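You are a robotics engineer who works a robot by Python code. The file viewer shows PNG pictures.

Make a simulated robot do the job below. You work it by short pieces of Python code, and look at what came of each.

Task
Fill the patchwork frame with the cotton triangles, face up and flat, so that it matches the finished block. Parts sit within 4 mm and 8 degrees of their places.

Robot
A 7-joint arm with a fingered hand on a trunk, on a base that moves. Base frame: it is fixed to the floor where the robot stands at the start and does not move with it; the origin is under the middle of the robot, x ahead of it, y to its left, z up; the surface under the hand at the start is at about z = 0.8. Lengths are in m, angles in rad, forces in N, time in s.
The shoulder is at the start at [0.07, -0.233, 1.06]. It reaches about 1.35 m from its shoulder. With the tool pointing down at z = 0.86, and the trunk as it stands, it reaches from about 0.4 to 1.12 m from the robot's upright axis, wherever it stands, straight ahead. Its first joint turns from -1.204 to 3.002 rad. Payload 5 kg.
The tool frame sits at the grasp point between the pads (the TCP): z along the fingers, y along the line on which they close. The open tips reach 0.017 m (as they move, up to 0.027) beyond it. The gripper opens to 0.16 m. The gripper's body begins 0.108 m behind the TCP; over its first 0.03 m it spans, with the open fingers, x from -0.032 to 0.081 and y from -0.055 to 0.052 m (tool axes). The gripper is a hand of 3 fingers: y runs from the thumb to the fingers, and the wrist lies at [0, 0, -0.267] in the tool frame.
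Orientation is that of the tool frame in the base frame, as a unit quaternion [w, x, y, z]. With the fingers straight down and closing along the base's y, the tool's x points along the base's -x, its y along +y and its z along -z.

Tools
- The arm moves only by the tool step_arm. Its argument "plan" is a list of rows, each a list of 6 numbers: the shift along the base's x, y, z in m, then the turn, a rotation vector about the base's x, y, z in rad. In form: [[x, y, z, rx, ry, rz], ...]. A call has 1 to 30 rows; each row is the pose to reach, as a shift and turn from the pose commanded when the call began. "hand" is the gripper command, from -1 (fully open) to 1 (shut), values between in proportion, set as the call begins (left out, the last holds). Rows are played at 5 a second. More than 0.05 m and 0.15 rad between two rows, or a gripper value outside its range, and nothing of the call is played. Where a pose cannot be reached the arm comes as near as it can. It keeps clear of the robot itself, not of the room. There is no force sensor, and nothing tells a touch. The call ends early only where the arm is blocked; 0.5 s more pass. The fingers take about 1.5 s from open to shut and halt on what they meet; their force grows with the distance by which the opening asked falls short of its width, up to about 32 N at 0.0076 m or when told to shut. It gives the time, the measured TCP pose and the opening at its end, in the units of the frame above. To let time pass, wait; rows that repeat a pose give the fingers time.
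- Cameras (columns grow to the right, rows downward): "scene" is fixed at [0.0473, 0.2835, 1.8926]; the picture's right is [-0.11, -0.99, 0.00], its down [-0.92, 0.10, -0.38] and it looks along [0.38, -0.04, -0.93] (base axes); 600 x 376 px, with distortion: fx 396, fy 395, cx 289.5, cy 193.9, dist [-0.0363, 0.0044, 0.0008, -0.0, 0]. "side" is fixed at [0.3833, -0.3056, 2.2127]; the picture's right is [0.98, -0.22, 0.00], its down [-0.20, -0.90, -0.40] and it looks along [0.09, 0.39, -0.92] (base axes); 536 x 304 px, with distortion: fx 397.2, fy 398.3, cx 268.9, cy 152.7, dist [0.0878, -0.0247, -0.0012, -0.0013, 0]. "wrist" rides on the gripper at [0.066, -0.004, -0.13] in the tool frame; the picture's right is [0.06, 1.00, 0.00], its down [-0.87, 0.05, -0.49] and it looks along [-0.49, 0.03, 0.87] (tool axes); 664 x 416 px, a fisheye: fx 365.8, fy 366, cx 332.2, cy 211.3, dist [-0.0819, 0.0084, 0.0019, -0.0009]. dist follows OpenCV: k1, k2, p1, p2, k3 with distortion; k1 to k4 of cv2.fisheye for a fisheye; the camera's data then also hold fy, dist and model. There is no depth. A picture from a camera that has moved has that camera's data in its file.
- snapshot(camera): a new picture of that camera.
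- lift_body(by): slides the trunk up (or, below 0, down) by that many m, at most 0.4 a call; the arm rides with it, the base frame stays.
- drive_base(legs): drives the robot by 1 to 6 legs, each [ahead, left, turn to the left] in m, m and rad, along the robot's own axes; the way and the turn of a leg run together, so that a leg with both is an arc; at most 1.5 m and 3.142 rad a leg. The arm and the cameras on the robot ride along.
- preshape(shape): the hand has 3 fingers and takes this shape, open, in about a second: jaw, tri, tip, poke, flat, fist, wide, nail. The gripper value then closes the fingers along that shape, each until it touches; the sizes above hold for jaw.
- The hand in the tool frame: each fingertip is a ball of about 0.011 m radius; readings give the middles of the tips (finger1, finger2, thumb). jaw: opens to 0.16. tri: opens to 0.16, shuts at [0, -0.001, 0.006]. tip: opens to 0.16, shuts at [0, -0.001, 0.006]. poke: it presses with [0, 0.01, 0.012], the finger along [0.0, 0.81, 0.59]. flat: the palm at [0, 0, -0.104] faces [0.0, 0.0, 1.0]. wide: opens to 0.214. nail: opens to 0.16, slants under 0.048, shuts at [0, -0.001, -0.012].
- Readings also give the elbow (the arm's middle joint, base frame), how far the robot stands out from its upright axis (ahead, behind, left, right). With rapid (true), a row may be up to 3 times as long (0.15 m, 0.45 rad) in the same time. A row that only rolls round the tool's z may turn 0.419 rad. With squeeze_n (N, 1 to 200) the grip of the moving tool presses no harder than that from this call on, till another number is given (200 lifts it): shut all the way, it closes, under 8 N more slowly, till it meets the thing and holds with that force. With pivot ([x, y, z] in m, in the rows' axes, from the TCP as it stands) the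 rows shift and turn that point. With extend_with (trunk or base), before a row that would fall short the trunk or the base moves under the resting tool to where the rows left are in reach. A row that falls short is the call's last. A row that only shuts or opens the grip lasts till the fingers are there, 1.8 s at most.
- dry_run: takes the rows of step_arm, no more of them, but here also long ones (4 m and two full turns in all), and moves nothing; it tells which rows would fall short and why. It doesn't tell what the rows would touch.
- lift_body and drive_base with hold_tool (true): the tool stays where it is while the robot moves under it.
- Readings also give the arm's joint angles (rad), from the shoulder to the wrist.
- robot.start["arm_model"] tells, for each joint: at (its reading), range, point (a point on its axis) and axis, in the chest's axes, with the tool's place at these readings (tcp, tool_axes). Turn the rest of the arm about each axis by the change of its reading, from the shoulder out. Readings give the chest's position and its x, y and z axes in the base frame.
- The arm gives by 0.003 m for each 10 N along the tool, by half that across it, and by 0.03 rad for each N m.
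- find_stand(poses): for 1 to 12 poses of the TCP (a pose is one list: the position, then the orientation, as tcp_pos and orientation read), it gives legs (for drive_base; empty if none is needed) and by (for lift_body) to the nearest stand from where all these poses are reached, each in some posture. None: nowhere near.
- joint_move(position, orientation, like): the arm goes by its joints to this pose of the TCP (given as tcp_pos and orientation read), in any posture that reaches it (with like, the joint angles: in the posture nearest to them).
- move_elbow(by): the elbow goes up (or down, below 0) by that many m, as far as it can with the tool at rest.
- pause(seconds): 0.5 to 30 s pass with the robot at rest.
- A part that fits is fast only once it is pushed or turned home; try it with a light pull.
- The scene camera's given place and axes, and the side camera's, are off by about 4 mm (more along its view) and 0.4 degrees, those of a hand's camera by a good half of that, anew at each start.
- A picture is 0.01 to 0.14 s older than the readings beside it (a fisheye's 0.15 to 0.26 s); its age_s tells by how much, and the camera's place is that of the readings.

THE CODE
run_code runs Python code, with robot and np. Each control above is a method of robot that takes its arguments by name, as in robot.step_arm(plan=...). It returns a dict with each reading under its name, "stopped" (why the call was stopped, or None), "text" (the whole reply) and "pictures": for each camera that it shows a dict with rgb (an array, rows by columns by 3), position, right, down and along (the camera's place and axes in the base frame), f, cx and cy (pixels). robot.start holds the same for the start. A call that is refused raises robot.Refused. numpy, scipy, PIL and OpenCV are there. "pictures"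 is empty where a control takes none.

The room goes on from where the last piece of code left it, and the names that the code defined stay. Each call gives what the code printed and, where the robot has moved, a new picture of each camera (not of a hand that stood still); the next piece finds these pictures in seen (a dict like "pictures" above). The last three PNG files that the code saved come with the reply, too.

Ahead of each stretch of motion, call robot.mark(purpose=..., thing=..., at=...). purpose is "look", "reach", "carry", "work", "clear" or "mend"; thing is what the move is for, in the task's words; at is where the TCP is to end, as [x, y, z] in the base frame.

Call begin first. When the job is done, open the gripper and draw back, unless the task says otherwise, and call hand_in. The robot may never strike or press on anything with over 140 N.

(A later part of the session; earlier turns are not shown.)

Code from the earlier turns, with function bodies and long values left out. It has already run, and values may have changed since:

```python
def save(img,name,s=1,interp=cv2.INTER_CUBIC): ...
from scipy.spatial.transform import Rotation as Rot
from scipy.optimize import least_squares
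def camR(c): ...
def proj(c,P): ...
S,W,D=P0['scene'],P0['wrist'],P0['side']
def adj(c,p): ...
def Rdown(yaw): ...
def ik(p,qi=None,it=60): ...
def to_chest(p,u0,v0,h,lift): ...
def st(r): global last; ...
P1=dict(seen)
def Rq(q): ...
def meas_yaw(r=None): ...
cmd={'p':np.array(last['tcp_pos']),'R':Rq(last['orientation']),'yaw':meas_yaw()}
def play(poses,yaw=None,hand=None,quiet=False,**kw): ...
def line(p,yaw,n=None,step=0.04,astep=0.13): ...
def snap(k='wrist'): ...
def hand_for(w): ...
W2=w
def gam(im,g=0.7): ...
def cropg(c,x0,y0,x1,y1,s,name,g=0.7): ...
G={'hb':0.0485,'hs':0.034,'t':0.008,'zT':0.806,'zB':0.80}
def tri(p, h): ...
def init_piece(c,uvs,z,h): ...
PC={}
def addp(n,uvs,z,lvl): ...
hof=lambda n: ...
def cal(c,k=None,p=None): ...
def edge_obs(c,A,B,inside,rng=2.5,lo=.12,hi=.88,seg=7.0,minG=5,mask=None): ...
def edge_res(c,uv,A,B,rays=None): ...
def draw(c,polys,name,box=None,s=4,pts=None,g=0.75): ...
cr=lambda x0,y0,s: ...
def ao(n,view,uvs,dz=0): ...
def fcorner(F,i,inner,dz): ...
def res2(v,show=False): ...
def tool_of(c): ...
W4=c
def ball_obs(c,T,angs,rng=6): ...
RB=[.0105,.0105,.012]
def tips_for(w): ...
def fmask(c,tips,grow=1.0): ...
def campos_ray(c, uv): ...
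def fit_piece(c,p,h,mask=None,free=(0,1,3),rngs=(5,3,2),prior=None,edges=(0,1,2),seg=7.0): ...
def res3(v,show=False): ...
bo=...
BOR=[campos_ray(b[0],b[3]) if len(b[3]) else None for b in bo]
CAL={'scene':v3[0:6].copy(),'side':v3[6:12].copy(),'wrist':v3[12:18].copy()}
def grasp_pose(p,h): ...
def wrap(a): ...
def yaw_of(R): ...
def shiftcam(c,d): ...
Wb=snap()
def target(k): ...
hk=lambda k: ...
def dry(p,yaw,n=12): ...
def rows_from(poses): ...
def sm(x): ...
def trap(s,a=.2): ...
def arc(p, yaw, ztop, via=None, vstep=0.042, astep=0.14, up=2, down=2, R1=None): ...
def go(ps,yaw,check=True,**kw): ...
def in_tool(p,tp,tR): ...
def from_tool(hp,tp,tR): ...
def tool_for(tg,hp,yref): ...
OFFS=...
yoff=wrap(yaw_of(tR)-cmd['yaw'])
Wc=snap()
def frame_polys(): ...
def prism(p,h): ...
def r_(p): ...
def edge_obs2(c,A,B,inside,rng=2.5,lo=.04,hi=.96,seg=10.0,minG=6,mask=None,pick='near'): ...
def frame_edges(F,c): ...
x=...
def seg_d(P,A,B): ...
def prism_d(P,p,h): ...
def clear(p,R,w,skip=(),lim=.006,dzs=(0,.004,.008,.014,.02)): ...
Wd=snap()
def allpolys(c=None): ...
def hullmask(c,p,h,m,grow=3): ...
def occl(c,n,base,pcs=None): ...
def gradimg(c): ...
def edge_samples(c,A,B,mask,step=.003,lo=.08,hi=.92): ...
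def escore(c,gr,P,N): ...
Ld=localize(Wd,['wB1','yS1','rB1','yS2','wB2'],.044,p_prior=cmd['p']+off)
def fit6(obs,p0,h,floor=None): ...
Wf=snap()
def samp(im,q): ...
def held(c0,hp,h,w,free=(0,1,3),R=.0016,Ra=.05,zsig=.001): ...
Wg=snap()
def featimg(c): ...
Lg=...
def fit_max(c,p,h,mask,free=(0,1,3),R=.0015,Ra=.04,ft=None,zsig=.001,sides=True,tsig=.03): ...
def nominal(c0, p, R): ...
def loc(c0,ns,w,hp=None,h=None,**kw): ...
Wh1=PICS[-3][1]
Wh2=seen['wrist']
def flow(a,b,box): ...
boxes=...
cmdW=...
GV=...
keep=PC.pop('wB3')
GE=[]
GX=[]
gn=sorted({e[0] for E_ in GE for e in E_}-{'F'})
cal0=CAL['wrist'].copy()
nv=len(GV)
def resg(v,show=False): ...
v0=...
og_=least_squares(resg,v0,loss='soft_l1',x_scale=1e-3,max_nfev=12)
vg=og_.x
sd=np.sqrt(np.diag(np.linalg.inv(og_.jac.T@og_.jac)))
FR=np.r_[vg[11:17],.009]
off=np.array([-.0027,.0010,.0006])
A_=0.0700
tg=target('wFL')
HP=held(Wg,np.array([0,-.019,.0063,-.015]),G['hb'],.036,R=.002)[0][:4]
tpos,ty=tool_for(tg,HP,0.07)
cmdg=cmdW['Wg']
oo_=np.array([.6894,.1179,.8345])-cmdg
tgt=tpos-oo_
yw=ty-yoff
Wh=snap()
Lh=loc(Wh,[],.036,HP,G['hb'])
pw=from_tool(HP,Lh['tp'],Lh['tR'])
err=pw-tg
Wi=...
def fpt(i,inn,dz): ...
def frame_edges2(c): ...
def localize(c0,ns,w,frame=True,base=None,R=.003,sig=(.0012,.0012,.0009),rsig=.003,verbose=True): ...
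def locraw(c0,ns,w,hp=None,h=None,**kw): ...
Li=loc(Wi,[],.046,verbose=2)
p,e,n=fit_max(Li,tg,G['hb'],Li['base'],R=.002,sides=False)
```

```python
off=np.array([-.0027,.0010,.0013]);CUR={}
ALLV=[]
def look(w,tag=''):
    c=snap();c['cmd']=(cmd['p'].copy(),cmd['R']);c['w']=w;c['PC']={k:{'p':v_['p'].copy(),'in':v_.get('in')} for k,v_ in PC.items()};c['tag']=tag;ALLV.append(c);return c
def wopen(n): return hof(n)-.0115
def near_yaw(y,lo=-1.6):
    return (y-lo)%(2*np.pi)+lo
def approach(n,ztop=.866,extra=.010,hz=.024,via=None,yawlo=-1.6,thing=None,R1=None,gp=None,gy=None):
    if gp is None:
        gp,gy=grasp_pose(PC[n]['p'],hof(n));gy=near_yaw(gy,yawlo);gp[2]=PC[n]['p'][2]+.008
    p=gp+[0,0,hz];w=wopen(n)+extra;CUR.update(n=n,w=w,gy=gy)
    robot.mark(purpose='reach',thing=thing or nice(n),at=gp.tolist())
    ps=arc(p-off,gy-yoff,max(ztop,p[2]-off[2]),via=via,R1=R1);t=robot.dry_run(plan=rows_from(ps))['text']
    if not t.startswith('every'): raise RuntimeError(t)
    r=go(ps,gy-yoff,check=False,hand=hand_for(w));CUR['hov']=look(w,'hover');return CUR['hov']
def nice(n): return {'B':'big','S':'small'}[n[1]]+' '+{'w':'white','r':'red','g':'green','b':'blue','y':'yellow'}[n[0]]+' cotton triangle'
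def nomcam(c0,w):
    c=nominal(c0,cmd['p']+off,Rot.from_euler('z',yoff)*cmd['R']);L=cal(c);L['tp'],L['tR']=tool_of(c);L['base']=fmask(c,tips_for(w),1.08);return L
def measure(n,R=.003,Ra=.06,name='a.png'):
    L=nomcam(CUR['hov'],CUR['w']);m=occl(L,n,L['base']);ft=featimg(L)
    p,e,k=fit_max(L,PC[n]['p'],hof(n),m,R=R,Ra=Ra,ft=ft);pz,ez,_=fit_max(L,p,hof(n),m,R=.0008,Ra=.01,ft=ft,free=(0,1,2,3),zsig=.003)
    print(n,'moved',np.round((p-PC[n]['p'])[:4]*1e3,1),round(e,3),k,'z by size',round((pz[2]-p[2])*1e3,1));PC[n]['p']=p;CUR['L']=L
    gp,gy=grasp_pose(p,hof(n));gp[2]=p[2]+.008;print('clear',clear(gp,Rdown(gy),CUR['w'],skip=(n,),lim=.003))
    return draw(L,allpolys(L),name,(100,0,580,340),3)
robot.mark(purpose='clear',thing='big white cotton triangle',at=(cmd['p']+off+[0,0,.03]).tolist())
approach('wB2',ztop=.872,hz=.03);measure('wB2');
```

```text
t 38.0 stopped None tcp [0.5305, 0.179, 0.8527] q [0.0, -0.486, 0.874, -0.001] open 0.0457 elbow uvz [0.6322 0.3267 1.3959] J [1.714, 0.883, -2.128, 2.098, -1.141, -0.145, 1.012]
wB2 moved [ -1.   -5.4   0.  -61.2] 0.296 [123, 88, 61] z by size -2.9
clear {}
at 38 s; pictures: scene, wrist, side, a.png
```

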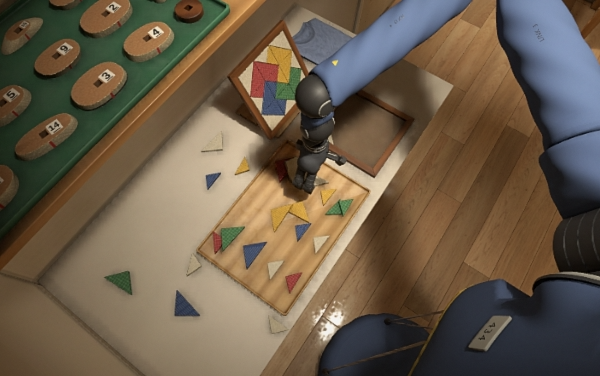

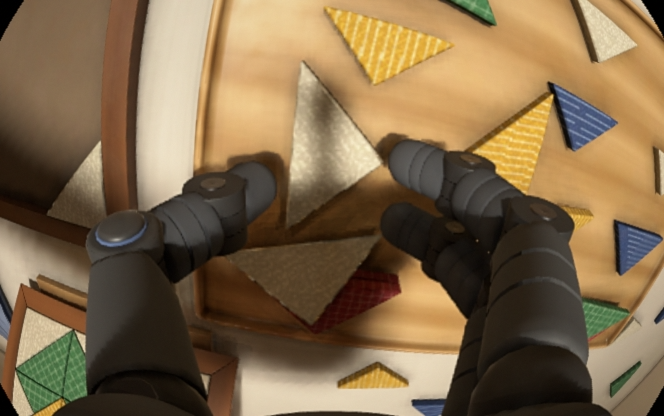

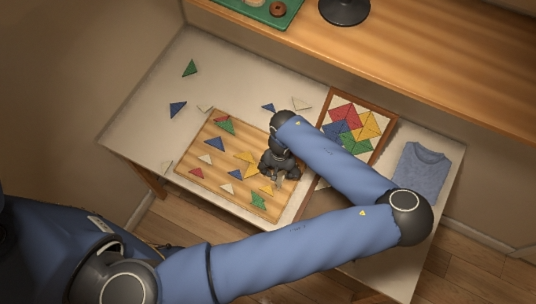

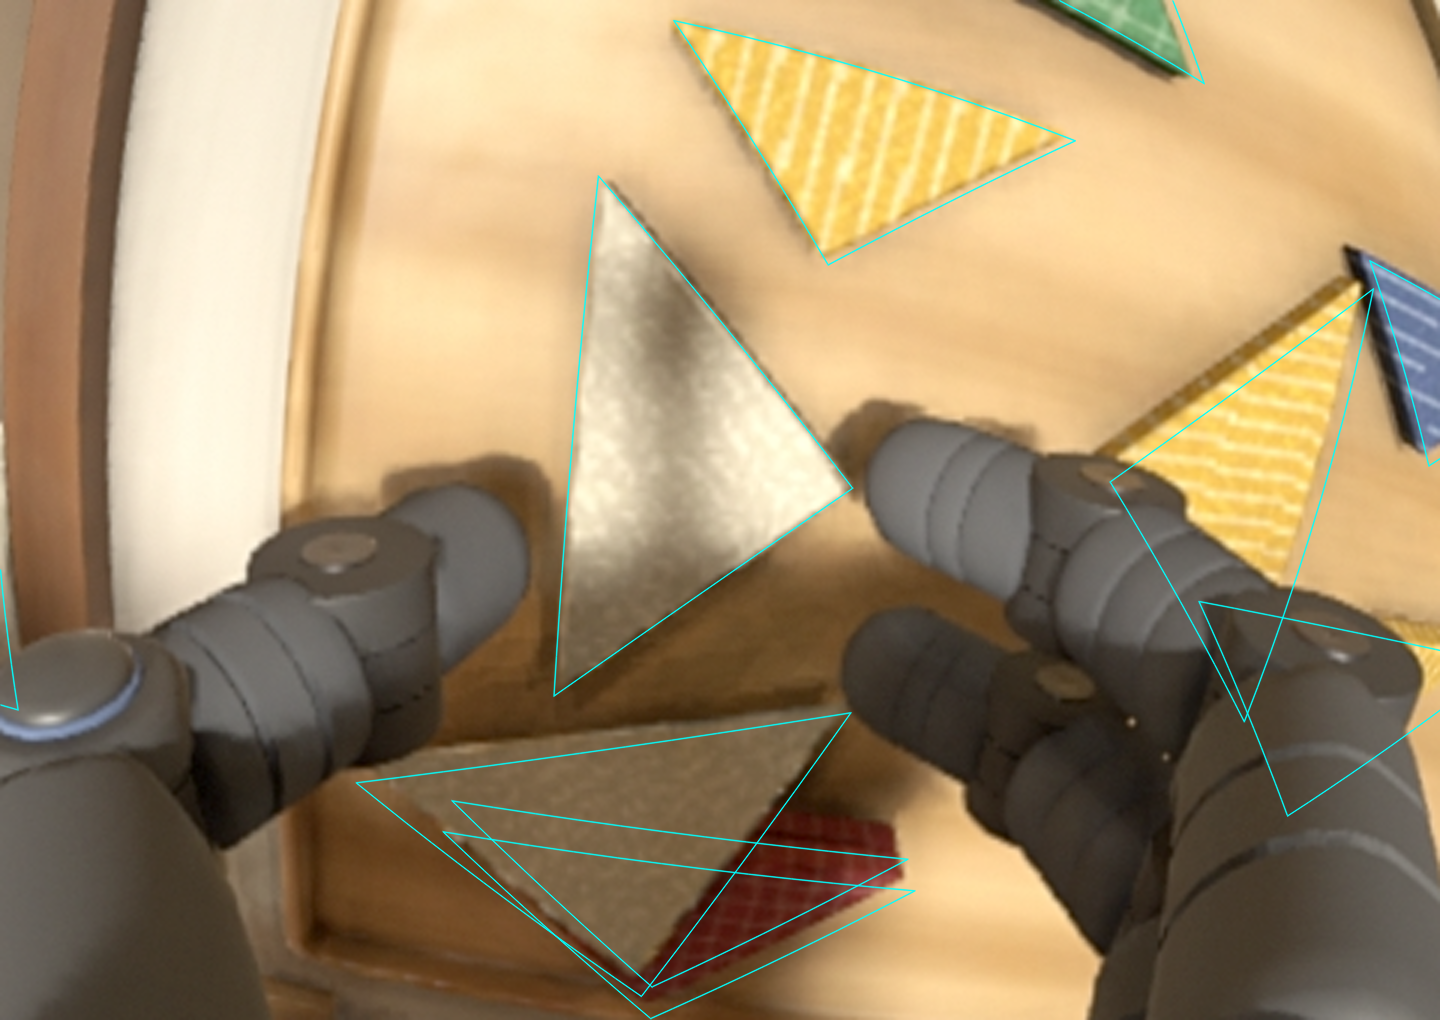

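```python
from scipy.sparse import lil_matrix
def collect(L,ns,keymap=None):
    E_=[]
    for nm,A,B,uv,rc,sg in L['EE']:
        if nm[0]=='F': E_.append(('F',int(nm[1]),(int(nm[2]),int(nm[3])),uv,rc))
    for n in ns:
        m=occl(L,n,L['base']);p,e,k=fit_max(L,PC[n]['p'],hof(n),m,R=.0012,Ra=.02,sides=not PC[n].get('in'))
        if k is None: continue
        X=prism(p,hof(n));ins=X[0].mean(0)
        for i in range(3):
            j=(i+1)%3;no=np.cross(X[0][j]-X[0][i],[0,0,1]);no/=np.linalg.norm(no);dv=L['position']-X[0][i];s=dv@no/dv[2]
            for d in ((0,) if s<.02 else ((0,1) if s>.2 and not PC[n].get('in') else ())):
                uv=edge_obs2(L,X[d][i],X[d][j],ins,rng=1.2,mask=m,lo=.12,hi=.88,seg=8,minG=5,pick='near')
                if len(uv)>1: E_.append(((keymap or {}).get(n,n),i,d,uv,campos_ray(L,uv)))
    return E_
BAD=[]
def addview(nm,c_,w_,ns,cm=None,hp=None,h=None,keymap=None,frame=True,contact=False):
    print(nm,end=' ');base=fmask(c_,tips_for(w_),1.25 if w_>.1 else 1.1)
    if hp is not None: hullmask(cal(c_),from_tool(hp,*tool_of(c_)),h,base,3)
    L=localize(c_,ns,w_,base=base,frame=frame,sig=(.0015,.0015,.0015),R=.004)
    tp,tR=tool_of(c_);BAD.append(dict(nm=nm,c=c_,E=collect(L,ns,keymap),x=L['x'].copy(),cm=cm,contact=contact,P={(keymap or {}).get(n,n):(PC[n]['p'].copy(),'F' if PC[n].get('in') else PC[n]['lvl']) for n in ns}));return L
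sv={k:PC.pop(k) for k in ('wB3','wB1','wB2','rB2')}
for n,q in zip(gn,vg[20+6*nv:].reshape(-1,3)):
    if n in('wB1','wB3o'): PC[n+'_']={'p':np.array([q[0],q[1],.8233 if n=='wB1' else .8133,q[2],0,0]),'lvl':'T2' if n=='wB1' else 'T'}
addview('W0',W,.1597,['rB1','wB1_','yS2','wB3o_','bS2']);addview('W1',P1['wrist'],.1598,['rB1','wB1_','yS2','wB3o_','bS2'])
addview('W2',W2,.09,['rB1','wB1_','wB3o_','bS1','wS2'],cmdW['W2']);addview('W4',W4,.055,['rB1','wB3o_','bS1','wS2','gS2'],cmdW['W4'],frame=False);addview('Wb',Wb,.034,['rB1','bS1','gS2'],cmdW['Wb'],frame=False)
PC.pop('wB3o_');PC['wB3']=sv['wB3']
addview('Wc',Wc,-.006,[],cmdW['Wc']);addview('Wd',Wd,.044,['wB1_','yS1','yS2','gS2'],cmdW['Wd']);addview('Wf',Wf,.036,['yS1','yS2','gS2','yB2'],None,HP,G['hb']);PC.pop('wB1_')
addview('Wg',Wg,.036,[],cmdW['Wg'],HP,G['hb']);addview('Wh1',Wh1,.036,[],None,HP,G['hb'],contact=True)
PC['wB1']=sv['wB1'];PC['wB2']=sv['wB2']
addview('Wi',Wi,.046,['wB1'],None,contact=True)
Lj=addview('Wj',CUR['hov'],CUR['w'],['yS1','bS1','wS2','gS2','yB2','yS2','wB1'],cmd['p'].copy());PC['rB2']=sv['rB2']
def runBA(contact_sig=.01,show=True):
    PP={}
    for b in BAD: PP.update(b['P'])
    gn=sorted(PP);nv=len(BAD);NG=23
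    tts=[tool_of(b['c']) for b in BAD]
    def view_res(v,vi):
        b=BAD[vi];cp=v[:6];hb,hs,t,z0,zT0,zF0=v[6:12];F=np.r_[v[12:18],0];of=v[18:21];x=v[NG+6*vi:NG+6*vi+6];pp=v[NG+6*nv:].reshape(-1,3)
        cc=cal(b['c'],'wrist',cp);tp,tR=tts[vi];Rd=Rot.from_rotvec(x[3:]).as_matrix();Rc=camR(cc)@Rd.T;c2={'position':tp+x[:3]+Rd@(cc['position']-tp),'f':cc['f']};tp2=tp+x[:3];tR2=Rd@tR;r=[]
        for n,i,d,uv,rc in b['E']:
            if n=='F':
                A,B=fcorner(F,i,d[0],0),fcorner(F,(i+1)%4,d[0],0)
                if d[1]: A[2]=B[2]=zF0 if d[0] else z0
                elif not d[0]: A[2]=B[2]=F[5]+v[21]
                sg=.3 if d[1] else .2
            else:
                q=pp[gn.index(n)];z={'T':zT0+t,'T2':zT0+2*t,'B':z0+t,'F':zF0+t}[PP[n][1]]-d*t;X=tri([q[0],q[1],z,q[2]],hb if n[1]=='B' else hs);A,B=X[i],X[(i+1)%3];sg=.5 if d else .35
            e=edge_res(c2,uv,A,B,rc@Rc);r.append(e/sg/np.sqrt(max(1,len(e)/3)))
        r+=[x[:3]/.0013,x[3:]/.003,tR2[:2,2]/.004]
        if b['cm'] is not None: r.append((tp2-b['cm']-of)/.0009)
        if b['contact']: r.append([(tp2[2]-.017-F[5]+.0001)/contact_sig])
        return np.concatenate(r),tp2,tR2
    def glob(v):
        cp=v[:6];r=[]
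        for (c,T,i,q),rc in zip(bo,BOR):
            if len(q)<8: continue
            cc=cal(c,'wrist',cp);p,R=tool_of(c);e=(np.linalg.norm(np.cross(rc@camR(cc),p+R@T-cc['position']),axis=1)-RB[i])*1e3;r.append(e/(0.3*np.sqrt(len(e)/3)))
        return np.concatenate(r+[cp[:3]/np.array([.002,.002,.004]),cp[3:]/.004,[v[21]/.001,v[22]/.001]])
    v=np.r_[CAL['wrist'],G['hb'],G['hs'],G['t'],G['z0'],G['zT']-G['t'],G['zF']-G['t'],FR[:6],off,0,0,np.ravel([b['x'] for b in BAD]),np.array([PP[n][0][[0,1,3]] for n in gn]).ravel()]
    def full(v): return np.concatenate([view_res(v,i)[0] for i in range(nv)]+[glob(v)])
    def jac(v):
        bl=[]
        for vi in range(nv):
            r0=view_res(v,vi)[0];J=np.zeros((len(r0),len(v)));idx=list(range(NG))+list(range(NG+6*vi,NG+6*vi+6))+[NG+6*nv+3*gn.index(n)+k for n in BAD[vi]['P'] for k in range(3)]
            for j in idx:
                u=v.copy();u[j]+=1e-6;J[:,j]=(view_res(u,vi)[0]-r0)/1e-6
            bl.append(J)
        r0=glob(v);J=np.zeros((len(r0),len(v)))
        for j in list(range(6))+[21,22]:
            u=v.copy();u[j]+=1e-6;J[:,j]=(glob(u)-r0)/1e-6
        return np.vstack(bl+[J])
    for it in range(7):
        r=full(v);J=jac(v);w=1/(1+(r/1.0)**2)**(.5 if it<3 else .8);H=J.T@(J*w[:,None])+np.eye(len(v))*1e2;v=v-np.linalg.solve(H,J.T@(w*r))
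    sd=np.sqrt(np.diag(np.linalg.inv(H)))
    if show:
        for vi,b in enumerate(BAD):
            r,tp2,tR2=view_res(v,vi);print(b['nm'],np.round(v[NG+6*vi:NG+6*vi+6]*1e3,1),'tilt',np.round(tR2[:2,2]*1e3,1),np.round((tp2-b['cm'])*1e3,1) if b['cm'] is not None else '',np.round(tp2,4),round(float(np.median(np.abs(r))),2))
    for a,b,nm in ((0,6,'cam'),(6,12,'hb hs t z0 zT0 zF0'),(12,18,'frame'),(18,22,'off,outer dz')): print(nm,np.round(v[a:b]*1e3,2).tolist(),np.round(sd[a:b]*1e3,2))
    return v,{n:v[NG+6*nv+3*i:NG+6*nv+3*i+3] for i,n in enumerate(gn)}
np.set_printoptions(suppress=True,linewidth=200)
vb,pb=runBA()
```

```text
W0 loc [-0.2  1.3 -0.4 -0.9 -2.7 -0.1] sd [0.52 0.69 0.35] n 183 med 0.16 []
W1 loc [ 0.1  2.  -1.1 -1.9 -1.7 -2. ] sd [0.56 0.81 0.42] n 192 med 0.22 []
W2 loc [ 0.9  0.8 -1.2 -6.6  3.2 -0.6] sd [0.38 0.21 0.64] n 124 med 0.27 []
W4 loc [ 0.1 -1.1  0.9 -0.9  4.7  0.8] sd [0.21 0.11 0.31] n 119 med 0.29 []
Wb loc [ 0.2 -0.6  0.1  0.4  4.1 -0.5] sd [0.4  0.23 0.36] n 53 med 0.15 []
Wc loc [-0.8  0.8  0.4  1.3  0.   0.4] sd [0.29 0.21 0.3 ] n 89 med 0.09 []
Wd loc [-2.1 -1.   0.6  4.1 -0.1 -1.2] sd [0.16 0.12 0.14] n 164 med 0.26 []
Wf loc [-0.5  0.5  0.3  4.1 -1.6  7.1] sd [0.19 0.2  0.17] n 124 med 0.35 []
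Wg loc [ 0.7 -0.7  0.4  0.8  1.1  2. ] sd [0.24 0.19 0.29] n 95 med 0.11 []
Wh1 loc [-1.4 -0.1  0.4  1.6  1.8  1.6] sd [0.28 0.19 0.45] n 74 med 0.07 []
Wi loc [-1.9  0.4  0.3  5.2  1.   1.3] sd [0.2  0.12 0.34] n 121 med 0.17 []
Wj loc [  1.7  -1.6   1.4  20.  -14.    0.4] sd [0.15 0.12 0.13] n 169 med 0.41 []
W0 [-0.4  1.4  0.3 -1.6 -5.1 -1. ] tilt [ 3.6 -0.3]  [0.5855 0.1645 1.1032] 0.23
W1 [-0.1  1.7 -0.4 -1.5 -4.2 -3.1] tilt [ 1.4 -0.4]  [0.5853 0.1698 1.1025] 0.28
W2 [ 0.8  0.4  0.4  1.8  4.  -0.6] tilt [-1.9  1.3] [-2.5  1.3  1.8] [0.4815 0.3473 0.9018] 0.53
W4 [-0.  -0.7  1.7 -0.4  1.4  0.1] tilt [ 0.3 -0.2] [-3.2  0.6  2.4] [0.4805 0.341  0.8409] 0.48
Wb [-0.  -0.5  1.   1.2  0.5  0.5] tilt [-0.7 -0.4] [-2.7  1.4  2.8] [0.4803 0.3461 0.8242] 0.52
Wc [-0.3  0.7 -0.3  0.3 -1.7 -1. ] tilt [1.1 0.3] [-2.6  1.2 -1. ] [0.6893 0.1182 0.8379] 0.21
Wd [-1.8 -1.9 -0.2  8.6  0.8  4.1] tilt [4.3 4.9] [-1.8 -0.2  1.4] [0.5284 0.1967 0.8575] 0.46
Wf [ 0.5 -0.1 -0.1  7.5  6.9  6.4] tilt [-3.1  4.3]  [0.5266 0.1953 0.8294] 0.48
Wg [ 1.3 -0.7 -0.4 -0.7  0.   0.5] tilt [0.2 0.5] [-2.1  1.2 -0.4] [0.6899 0.1179 0.8338] 0.2
Wh1 [-0.5  0.  -0.8 -1.1 -0.1 -0.4] tilt [1.3 0.9]  [0.6911 0.1192 0.8315] 0.14
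Wi [-0.9  0.7 -0.9  1.2  0.8 -1.7] tilt [0.1 1.3]  [0.6906 0.1199 0.8308] 0.19
Wj [  2.   -1.    0.7  19.1 -15.1  -2.6] tilt [17.4 17.7] [-1.7  0.1  1. ] [0.5317 0.1789 0.851 ] 0.66
cam [0.71, -0.31, -4.98, 1.57, 0.58, 2.27] [0.23 0.19 0.21 1.08 1.19 0.97]
hb hs t z0 zT0 zF0 [48.07, 33.75, 10.24, 798.44, 803.64, 800.73] [0.14 0.11 0.1  0.64 0.64 0.85]
frame [699.51, -0.01, -712.31, 251.25, 212.21, 811.48] [0.64 0.63 1.45 0.57 0.49 0.62]
off,outer dz [-2.38, 0.9, 1.44, 0.06] [0.57 0.58 0.62 0.06]
at 38 s; pictures: none, as the robot has not moved
```

```python
b=BAD[-1];c_=b['c']
for n,i,d,uv,rc in b['E']: print((n,i,d,len(uv)),end=' ')
im1=draw(Lj,allpolys(Lj)+frame_polys(),'a.png',s=3,pts=np.vstack([e[3] for e in b['E']]))
Lr=cal(c_);im2=draw(Lr,allpolys(Lr)+frame_polys(),'b.png',s=3)
print(c_['position'],c_['right'],c_['down'],c_['along'],last['tcp_pos'],last['orientation'],tool_of(c_))
print(seen['wrist']['position'],flow(c_,seen['wrist'],(320,0,460,90)),flow(c_,seen['wrist'],(540,70,630,160)))
```

```text
('F', 2, (1, 0), 4) ('F', 2, (0, 0), 10) ('F', 3, (1, 0), 14) ('F', 3, (0, 0), 23) ('F', 3, (0, 1), 23) ('yS1', 0, 0, 8) ('yS1', 1, 0, 13) ('yS1', 2, 0, 9) ('bS1', 1, 0, 7) ('bS1', 2, 0, 3) ('bS1', 2, 1, 6) ('wS2', 1, 0, 5) ('wS2', 2, 0, 4) ('wS2', 2, 1, 6) ('yB2', 2, 0, 5) ('yB2', 2, 1, 9) ('yS2', 0, 0, 4) ('yS2', 0, 1, 4) ('yS2', 1, 0, 6) ('yS2', 2, 0, 2) ('yS2', 2, 1, 3) ('wB1', 1, 0, 8) ('wB1', 2, 0, 6) [0.498  0.1219 0.9803] [-0.88    0.4749 -0.0033] [0.4122 0.767  0.4918] [ 0.2361  0.4314 -0.8708] [0.5305, 0.179, 0.8527] [0.0, -0.486, 0.874, -0.001] (array([0.52975366, 0.17988243, 0.8502933 ]), array([[-0.52806133, -0.84920313,  0.00229559],
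       [-0.84920623,  0.52805957, -0.00136475],
       [-0.00005326, -0.00267011, -0.99999643]]))
[0.498  0.1219 0.9803] [ 0.01 -0.01] [0.01 0.01]
at 38 s; pictures: a.png, b.png
```

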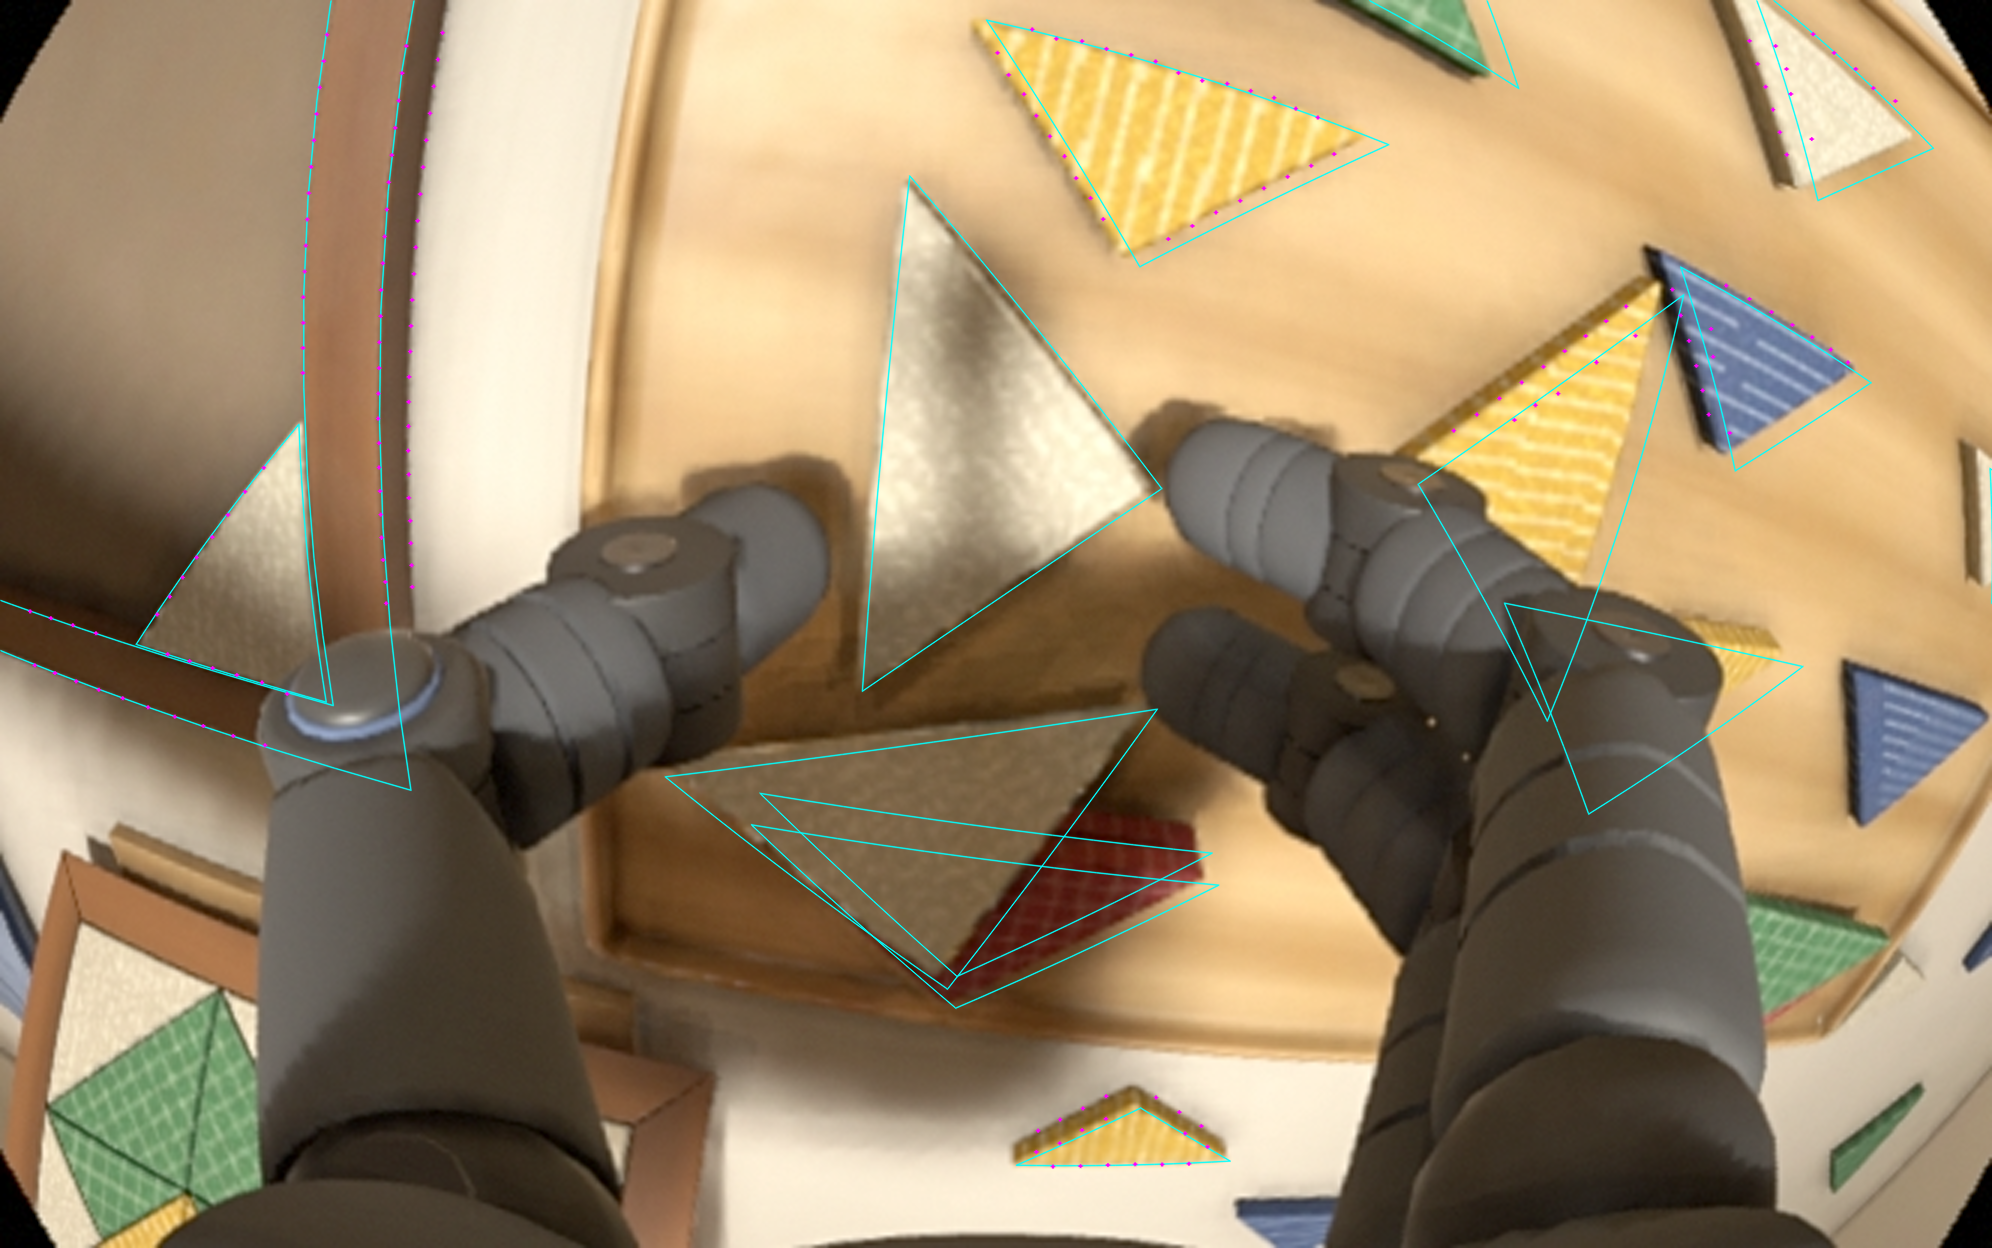

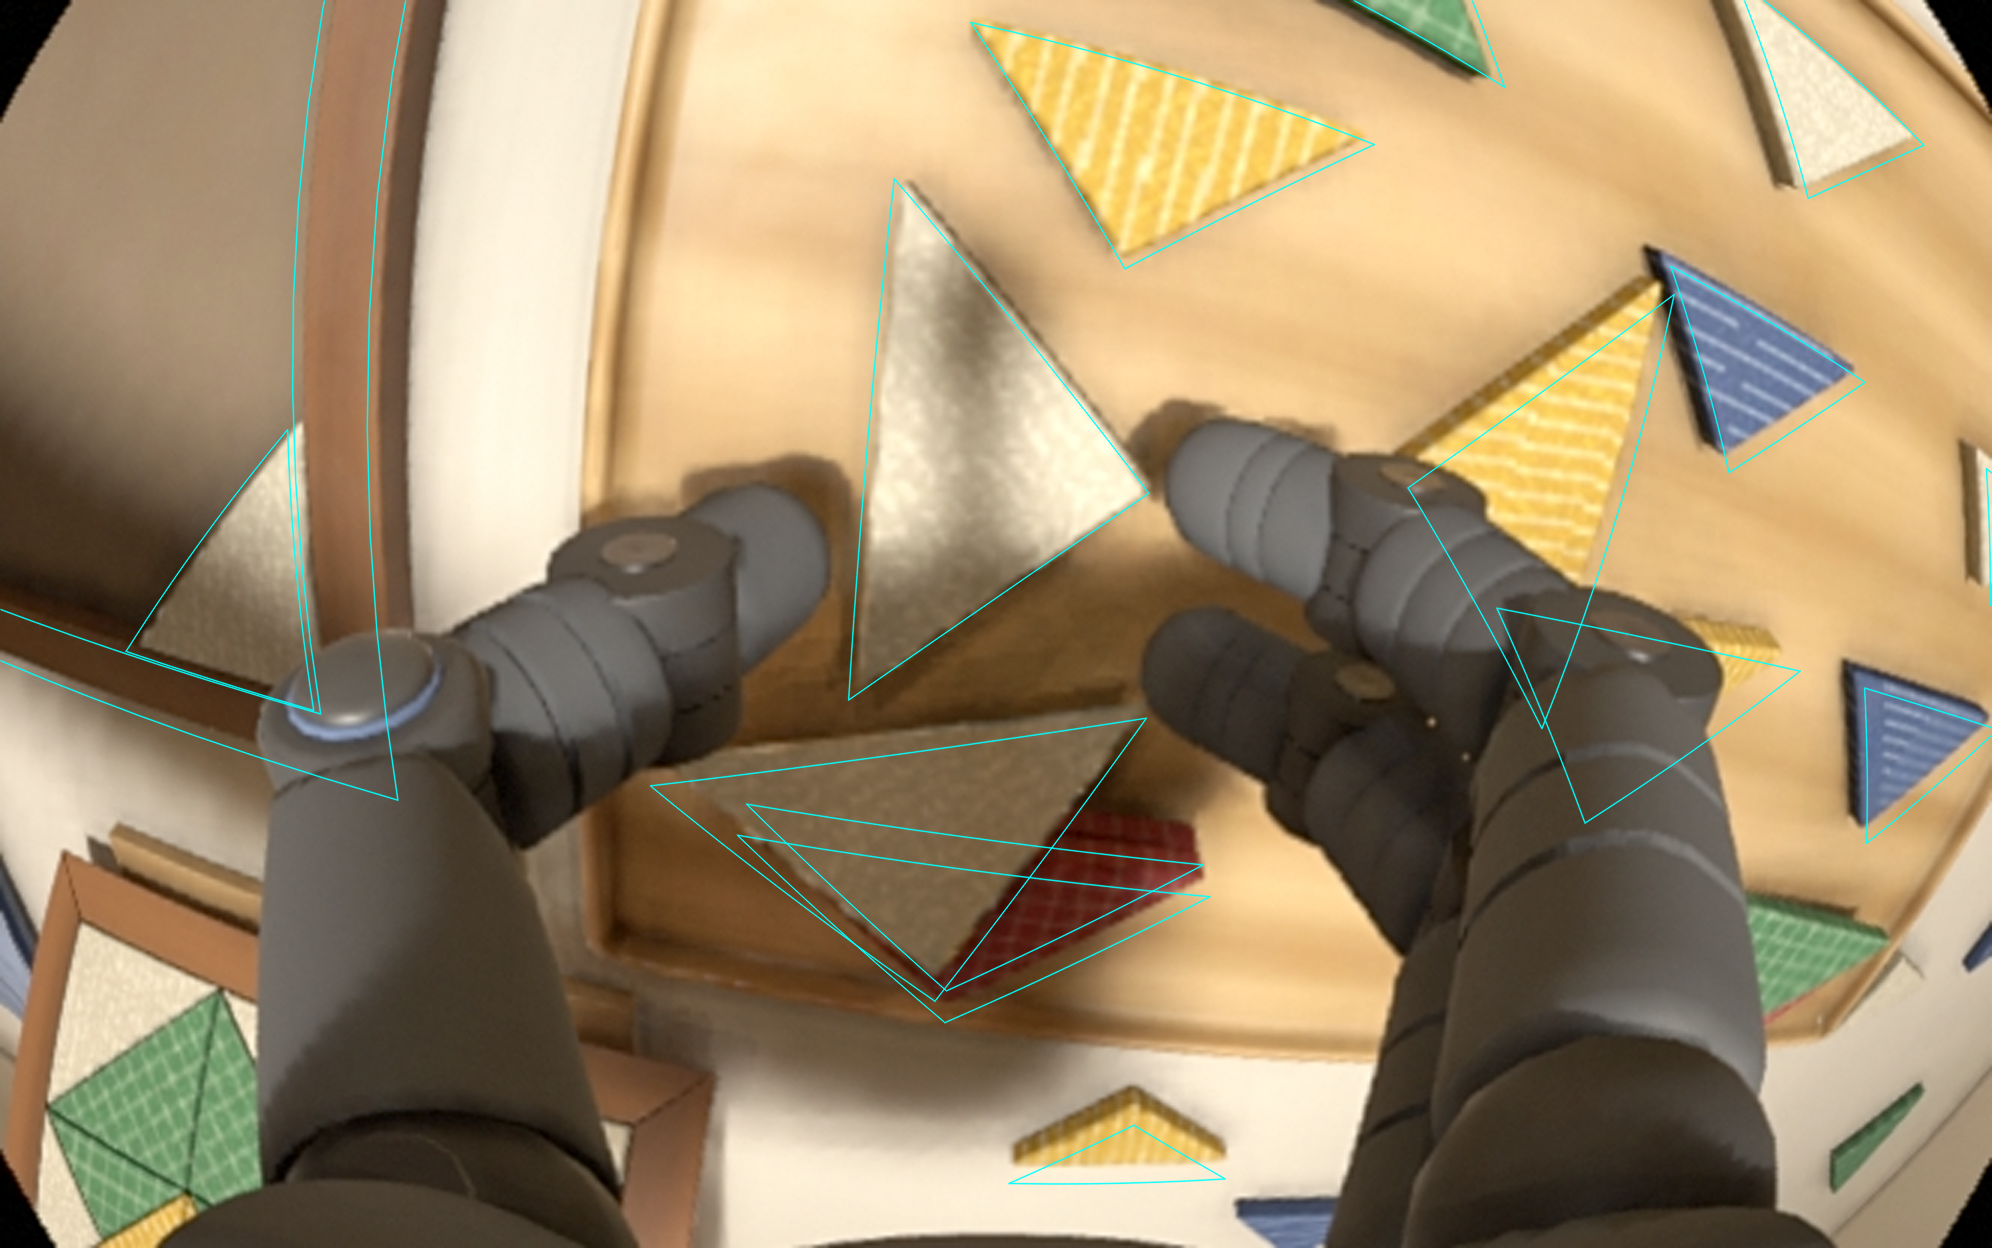

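```python
def localize(c0,ns,w,frame=True,base=None,R=.003,sig=(.0012,.0012,.0012),rsig=.003,verbose=True,Rz=.004):
    cc=cal(c0);L=[]
    for n in ns:
        X=tri(PC[n]['p'],hof(n));m=occl(cc,n,base)
        L+=[(n,X[i],X[(i+1)%3],X.mean(0),m,'first',.45) for i in range(3)]
    if frame:
        m=base.copy()
        for k,v_ in PC.items():
            if v_.get('in'): hullmask(cc,v_['p'],hof(k),m,4)
        for i,inn,dz in frame_edges2(cc): L.append(('F%d%d%d'%(i,inn,dz),fpt(i,inn,dz),fpt((i+1)%4,inn,dz),np.array([FR[0],FR[1],FR[5]]),m if inn else base,'near',.25 if not dz else .4))
    sp=[edge_samples(cc,l[1],l[2],l[4]) for l in L];P=np.vstack([s[0] for s in sp]);N=np.vstack([s[1] for s in sp]);gr=gradimg(cc)
    g=np.arange(-R,R+1e-9,.0005);gz=np.arange(-Rz,Rz+1e-9,.001);Dd=np.array([[a,b,z] for a in g for b in g for z in gz]);sc_=[]
    for i in range(0,len(Dd),500):
        uv=proj(cc,P[None]-Dd[i:i+500,None]);gg=samp(gr[0],uv)*N[None,:,:1]+samp(gr[1],uv)*N[None,:,1:];sc_.append(np.sqrt(np.linalg.norm(gg,axis=2)).mean(1))
    sc_=np.concatenate(sc_);best=Dd[np.argmax(sc_-.01*(Dd**2).sum(1)/4e-6)]
    x=np.r_[best,0,0,0];tp,tR=tool_of(c0)
    def mk(x):
        Rd=Rot.from_rotvec(x[3:]).as_matrix();c2=dict(cc);c2['right'],c2['down'],c2['along']=camR(cc)@Rd.T;c2['position']=tp+x[:3]+Rd@(cc['position']-tp);c2['tp']=tp+x[:3];c2['tR']=Rd@tR;return c2
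    for rng in (3,2,1.5):
        c1=mk(x);EE=[]
        for nm,A,B,ins,m,pk,sg in L:
            uv=edge_obs2(c1,A,B,ins,rng=rng,mask=m,lo=.07,hi=.93,seg=8,minG=4,pick=pk)
            if len(uv): EE.append((nm,A,B,uv,campos_ray(c1,uv),sg))
        def rs(x):
            c2=mk(x);Rc=camR(c2)
            return np.concatenate([edge_res(c2,uv,A,B,rc@Rc)/sg/np.sqrt(max(1,len(uv)/4)) for nm,A,B,uv,rc,sg in EE]+[np.repeat(np.r_[x[:3]/np.array(sig),x[3:]/rsig],16)/4])
        oo=least_squares(rs,x,loss='soft_l1' if rng==3 else 'cauchy',f_scale=.8,x_scale=1e-3);x=oo.x
    c2=mk(x);c2['base']=base;c2['EE']=EE;c2['x']=x
    es=[edge_res(c2,e[3],e[1],e[2]) for e in EE];e=np.concatenate(es)
    c2['sd']=np.sqrt(np.diag(np.linalg.inv(oo.jac.T@oo.jac+np.diag(1/np.r_[np.array(sig)*3,[rsig*3]*3]**2))))
    if verbose: print('loc',np.round(best*1e3,1),np.round(x*1e3,1),'sd',np.round(c2['sd'][:3]*1e3,2),'n',len(e),'med',round(float(np.median(np.abs(e))),2),[(k[0],len(r_),round(float(np.median(r_)),1)) for k,r_ in zip(EE,es) if verbose>1])
    return c2
BAD.pop();rb2=PC.pop('rB2')
Lj=addview('Wj',CUR['hov'],CUR['w'],['yS1','bS1','wS2','gS2','yB2','yS2','wB1'],cmd['p'].copy());PC['rB2']=rb2
draw(Lj,allpolys(Lj)+frame_polys(),'a.png',s=3,pts=np.vstack([e[3] for e in BAD[-1]['E']]))
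vb,pb=runBA()
```

```text
Wj loc [0.5 0.5 4. ] [ 0.3  0.1  4.7  8.1 -2.4 -4.6] sd [0.15 0.11 0.1 ] n 209 med 0.31 []
W0 [-0.2  1.5  0.7 -3.  -3.8 -0.9] tilt [ 2.3 -1.8]  [0.5857 0.1646 1.1037] 0.28
W1 [-0.   1.8 -0.  -2.9 -3.3 -3. ] tilt [ 0.5 -1.7]  [0.5854 0.1699 1.1029] 0.29
W2 [ 0.8  0.2 -0.4  1.3  3.3 -0.1] tilt [-1.2  0.7] [-2.5  1.1  1.1] [0.4815 0.3471 0.9011] 0.53
W4 [ 0.1 -1.   1.  -1.5  1.4  0.7] tilt [ 0.2 -1.3] [-3.1  0.4  1.7] [0.4806 0.3407 0.8402] 0.48
Wb [ 0.1 -0.7  0.3  0.4  0.9  0.5] tilt [-1.  -1.1] [-2.6  1.1  2.2] [0.4805 0.3459 0.8236] 0.41
Wc [-0.1  0.3 -0.1  0.7 -0.7 -0.2] tilt [0.2 0.7] [-2.3  0.8 -0.8] [0.6895 0.1178 0.8381] 0.24
Wd [-2.3 -1.  -0.1  4.3 -0.3  0.6] tilt [5.4 0.6] [-2.3  0.7  1.4] [0.5279 0.1976 0.8576] 0.46
Wf [-0.3  0.3 -0.5  5.4  1.1  4.4] tilt [2.7 2.2]  [0.5257 0.1957 0.829 ] 0.49
Wg [ 1.6 -1.1 -0.1 -0.2  0.9  1.1] tilt [-0.7  0.9] [-1.9  0.8 -0.2] [0.6902 0.1175 0.834 ] 0.21
Wh1 [-0.3 -0.4 -0.5 -0.5  0.9  0.5] tilt [0.3 1.5]  [0.6913 0.1188 0.8317] 0.2
Wi [-0.6  0.4 -0.7  1.4  2.4 -1.1] tilt [-1.5  1.5]  [0.6909 0.1195 0.8311] 0.25
Wj [ 0.6  0.4  4.4  5.1 -2.4 -8.6] tilt [4.7 3.7] [-3.   1.4  4.7] [0.5304 0.1802 0.8547] 0.44
cam [0.63, -0.47, -4.92, 0.39, 1.12, 1.79] [0.21 0.18 0.21 1.01 1.13 0.96]
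hb hs t z0 zT0 zF0 [48.01, 33.45, 10.32, 798.07, 803.01, 800.84] [0.13 0.1  0.1  0.64 0.63 0.86]
frame [700.12, -0.5, -711.44, 251.82, 212.53, 811.28] [0.62 0.62 1.44 0.56 0.49 0.62]
off,outer dz [-2.52, 0.92, 1.38, -0.06] [0.55 0.56 0.63 0.06]
at 38 s; pictures: a.png
```

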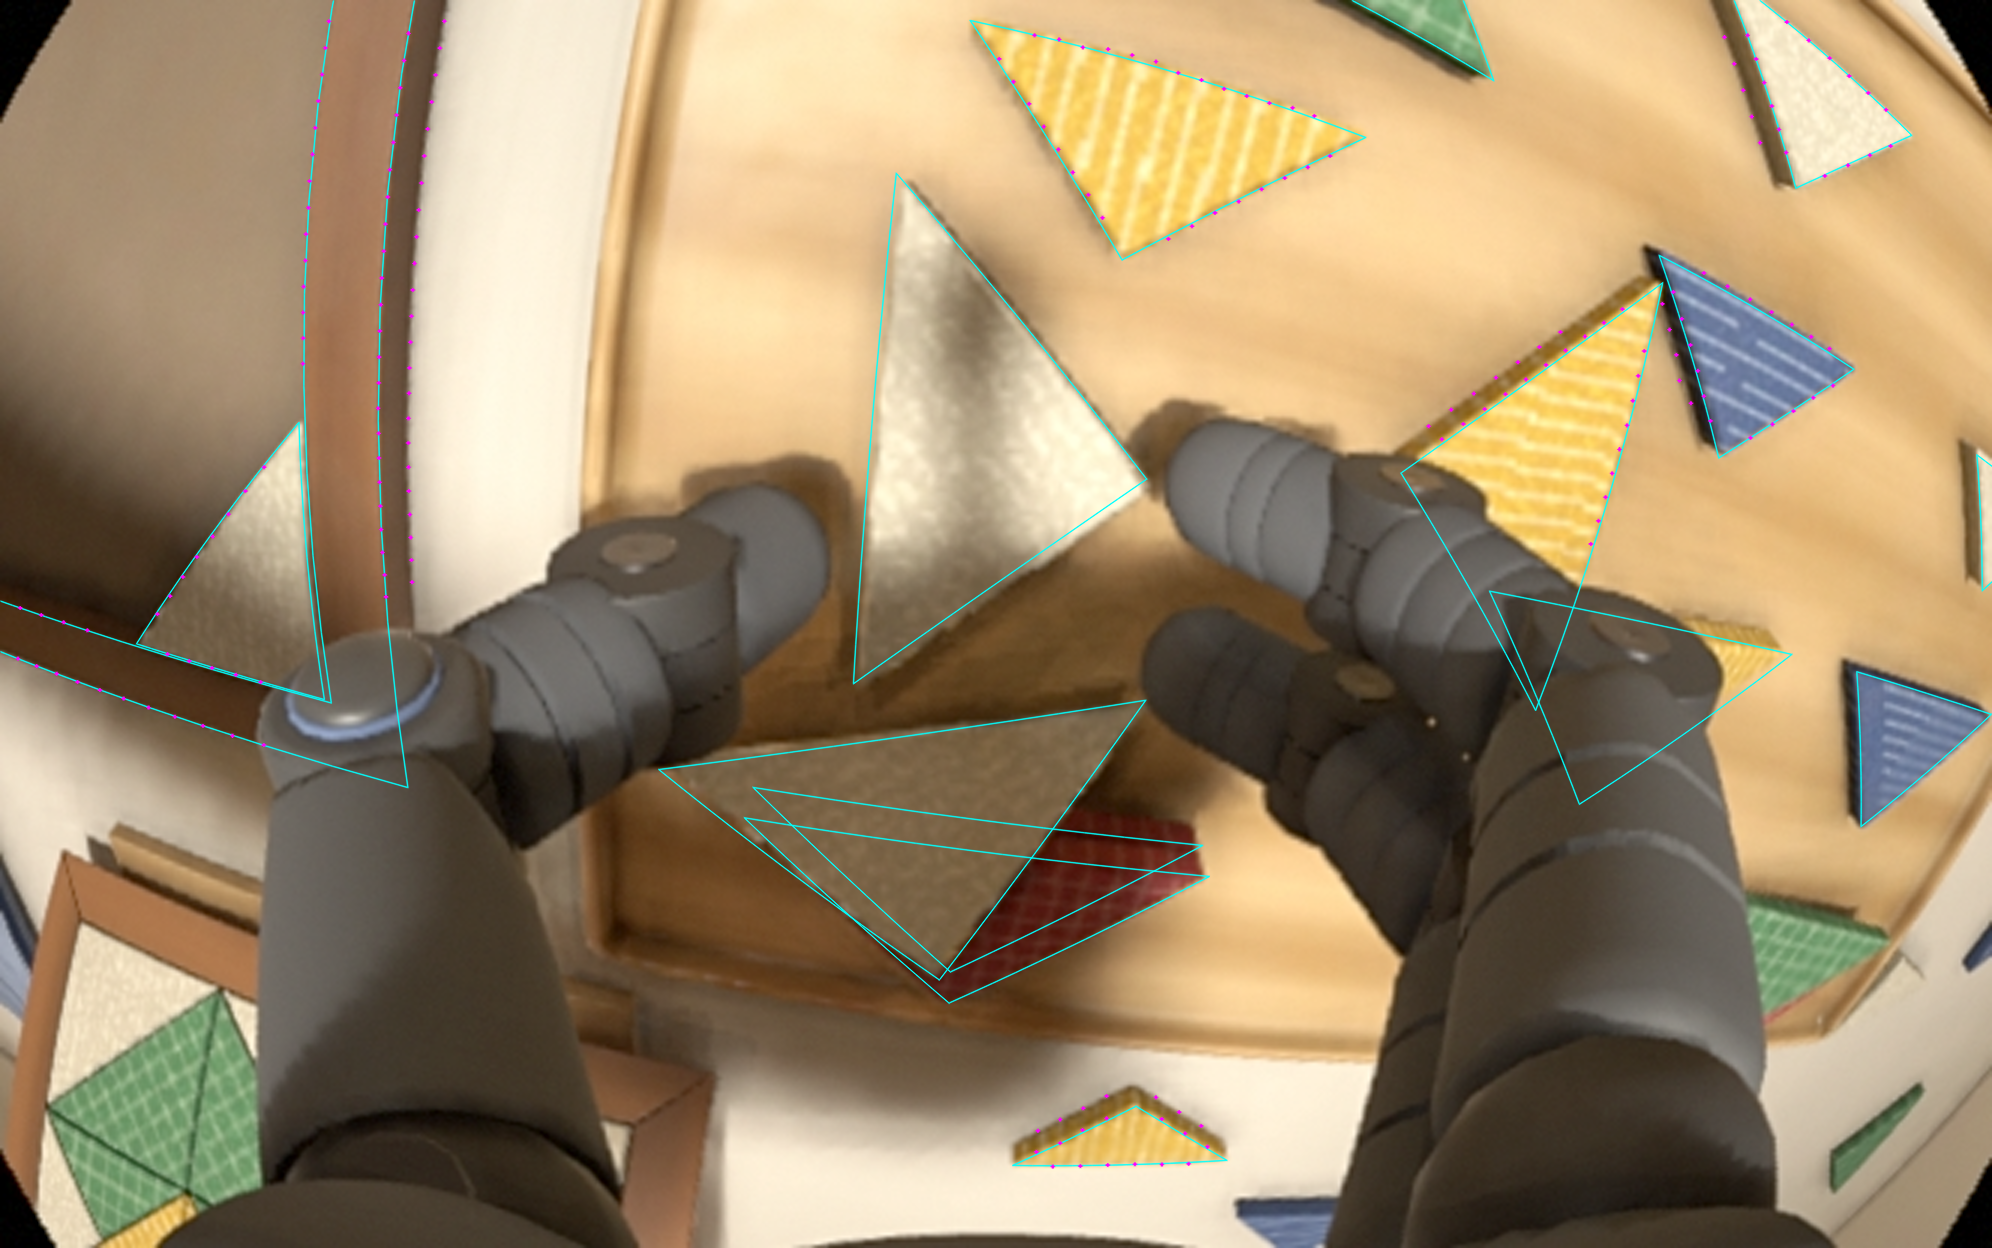

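```python
def apply_ba(vb,pb):
    global FR,A_
    CAL['wrist']=vb[:6].copy();t=vb[8];G.update(hb=vb[6],hs=vb[7],t=t,z0=vb[9],zT=vb[10]+t,zB=vb[9]+t,zF=vb[17]+.0005);FR=np.r_[vb[12:18],t-.0005];A_=vb[16]/3-.0002
    for n,q in pb.items():
        if n in PC: PC[n]['p'][[0,1,3]]=q
    for n in PC:
        if PC[n].get('in'): PC[n]['p'][2]=G['zF']
        elif PC[n]['lvl']: PC[n]['p'][2]={'T':G['zT'],'T2':G['zT']+t,'B':G['zB']}[PC[n]['lvl']]
apply_ba(vb,pb);PC['rB2']['p']=PC['rB1']['p']-[0,0,G['t'],0,0,0]
KNOWN={'yS1','bS1','wS2','gS2','yB2','yS2','bS2'}
def known(skip=()): return [n for n in PC if (n in KNOWN or PC[n].get('in')) and n not in skip and np.linalg.norm(PC[n]['p'][:2]-cmd['p'][:2])<.28]
def measure(n,R=.003,Ra=.06,name='a.png',ns=None,frame=True):
    L=loc(CUR['hov'],known((n,)) if ns is None else ns,CUR['w'],frame=frame,sig=(.002,.002,.002));m=occl(L,n,L['base']);ft=featimg(L)
    p,e,k=fit_max(L,PC[n]['p'],hof(n),m,R=R,Ra=Ra,ft=ft);pz,ez,_=fit_max(L,p,hof(n),m,R=.0008,Ra=.01,ft=ft,free=(0,1,2,3),zsig=.003)
    print(n,'moved',np.round((p-PC[n]['p'])[:4]*1e3,1),round(e,3),k,'z by size',round((pz[2]-p[2])*1e3,1),'tp',np.round(L['tp'],4));PC[n]['p']=p;CUR['L']=L
    gp,gy=grasp_pose(p,hof(n));gp[2]=p[2]+.008;print('clear',clear(gp,Rdown(gy),CUR['w'],skip=(n,),lim=.003))
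    return draw(L,allpolys(L),name,(100,0,580,340),3)
measure('wB2',name=None)
def descend(gp,gy,L,prof=(.3,.65,.9,1),**kw):
    tgt=cmd['p']+gp-L['tp'];yw=cmd['yaw']+wrap(gy-yaw_of(L['tR']));p0=cmd['p'].copy();y0=cmd['yaw']
    ps=[(np.r_[p0[:2]+(tgt-p0)[:2]*min(1,s*1.8),p0[2]+(tgt[2]-p0[2])*s],Rdown(y0+(yw-y0)*min(1,s*1.8))) for s in prof]
    return play(ps,yw,**kw)
gp,gy=grasp_pose(PC['wB2']['p'],G['hb']);gp[2]=G['zT']-G['t']+.019
robot.mark(purpose='reach',thing=nice('wB2'),at=gp.tolist())
descend(gp,gy,CUR['L']);Wk=look(CUR['w'],'down');Lk=loc(Wk,known(),CUR['w'],sig=(.002,.002,.002));print('aim',gp,'got',Lk['tp'])
fb={'f1':(385,135,450,190),'f2':(380,200,430,255),'th':(225,160,280,220),'f1k':(440,150,500,180),'thk':(185,170,240,215)}
for k,b_ in fb.items(): print(k,flow(CUR['hov'],Wk,b_))
save(np.vstack([draw(cal(c_),[],None,(180,120,520,280),5,g=.6) for c_ in (CUR['hov'],Wk)]),'a.png')
```

```text
loc [0.  0.5 4. ] [-0.4  0.4  3.5  4.1 -4.8 -4.4] sd [0.11 0.09 0.08] n 209 med 0.18 []
wB2 moved [  0.2   1.7   0.  -10.7] 0.315 [124, 88, 62] z by size -0.3 tp [0.5303 0.1802 0.8548]
clear {}
t 39.0 stopped None tcp [0.5314, 0.1772, 0.8226] q [0.0, -0.454, 0.891, -0.002] open 0.0469 elbow uvz [0.6299 0.3309 1.3824] J [1.677, 0.876, -2.143, 2.073, -1.107, -0.173, 1.061]
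loc [-1.5  0.5  3. ] [-1.5  0.6  3.3  4.2 -1.6 -2.3] sd [0.08 0.08 0.09] n 200 med 0.27 []
aim [0.53066716 0.177277   0.82200958] got [0.52953534 0.17747715 0.82177062]
f1 [1.79 0.91]
f2 [0.78 2.13]
th [-2.32  2.4 ]
f1k [0.57 0.73]
thk [18.65 -7.12]
at 39 s; pictures: scene, wrist, side, a.png
```

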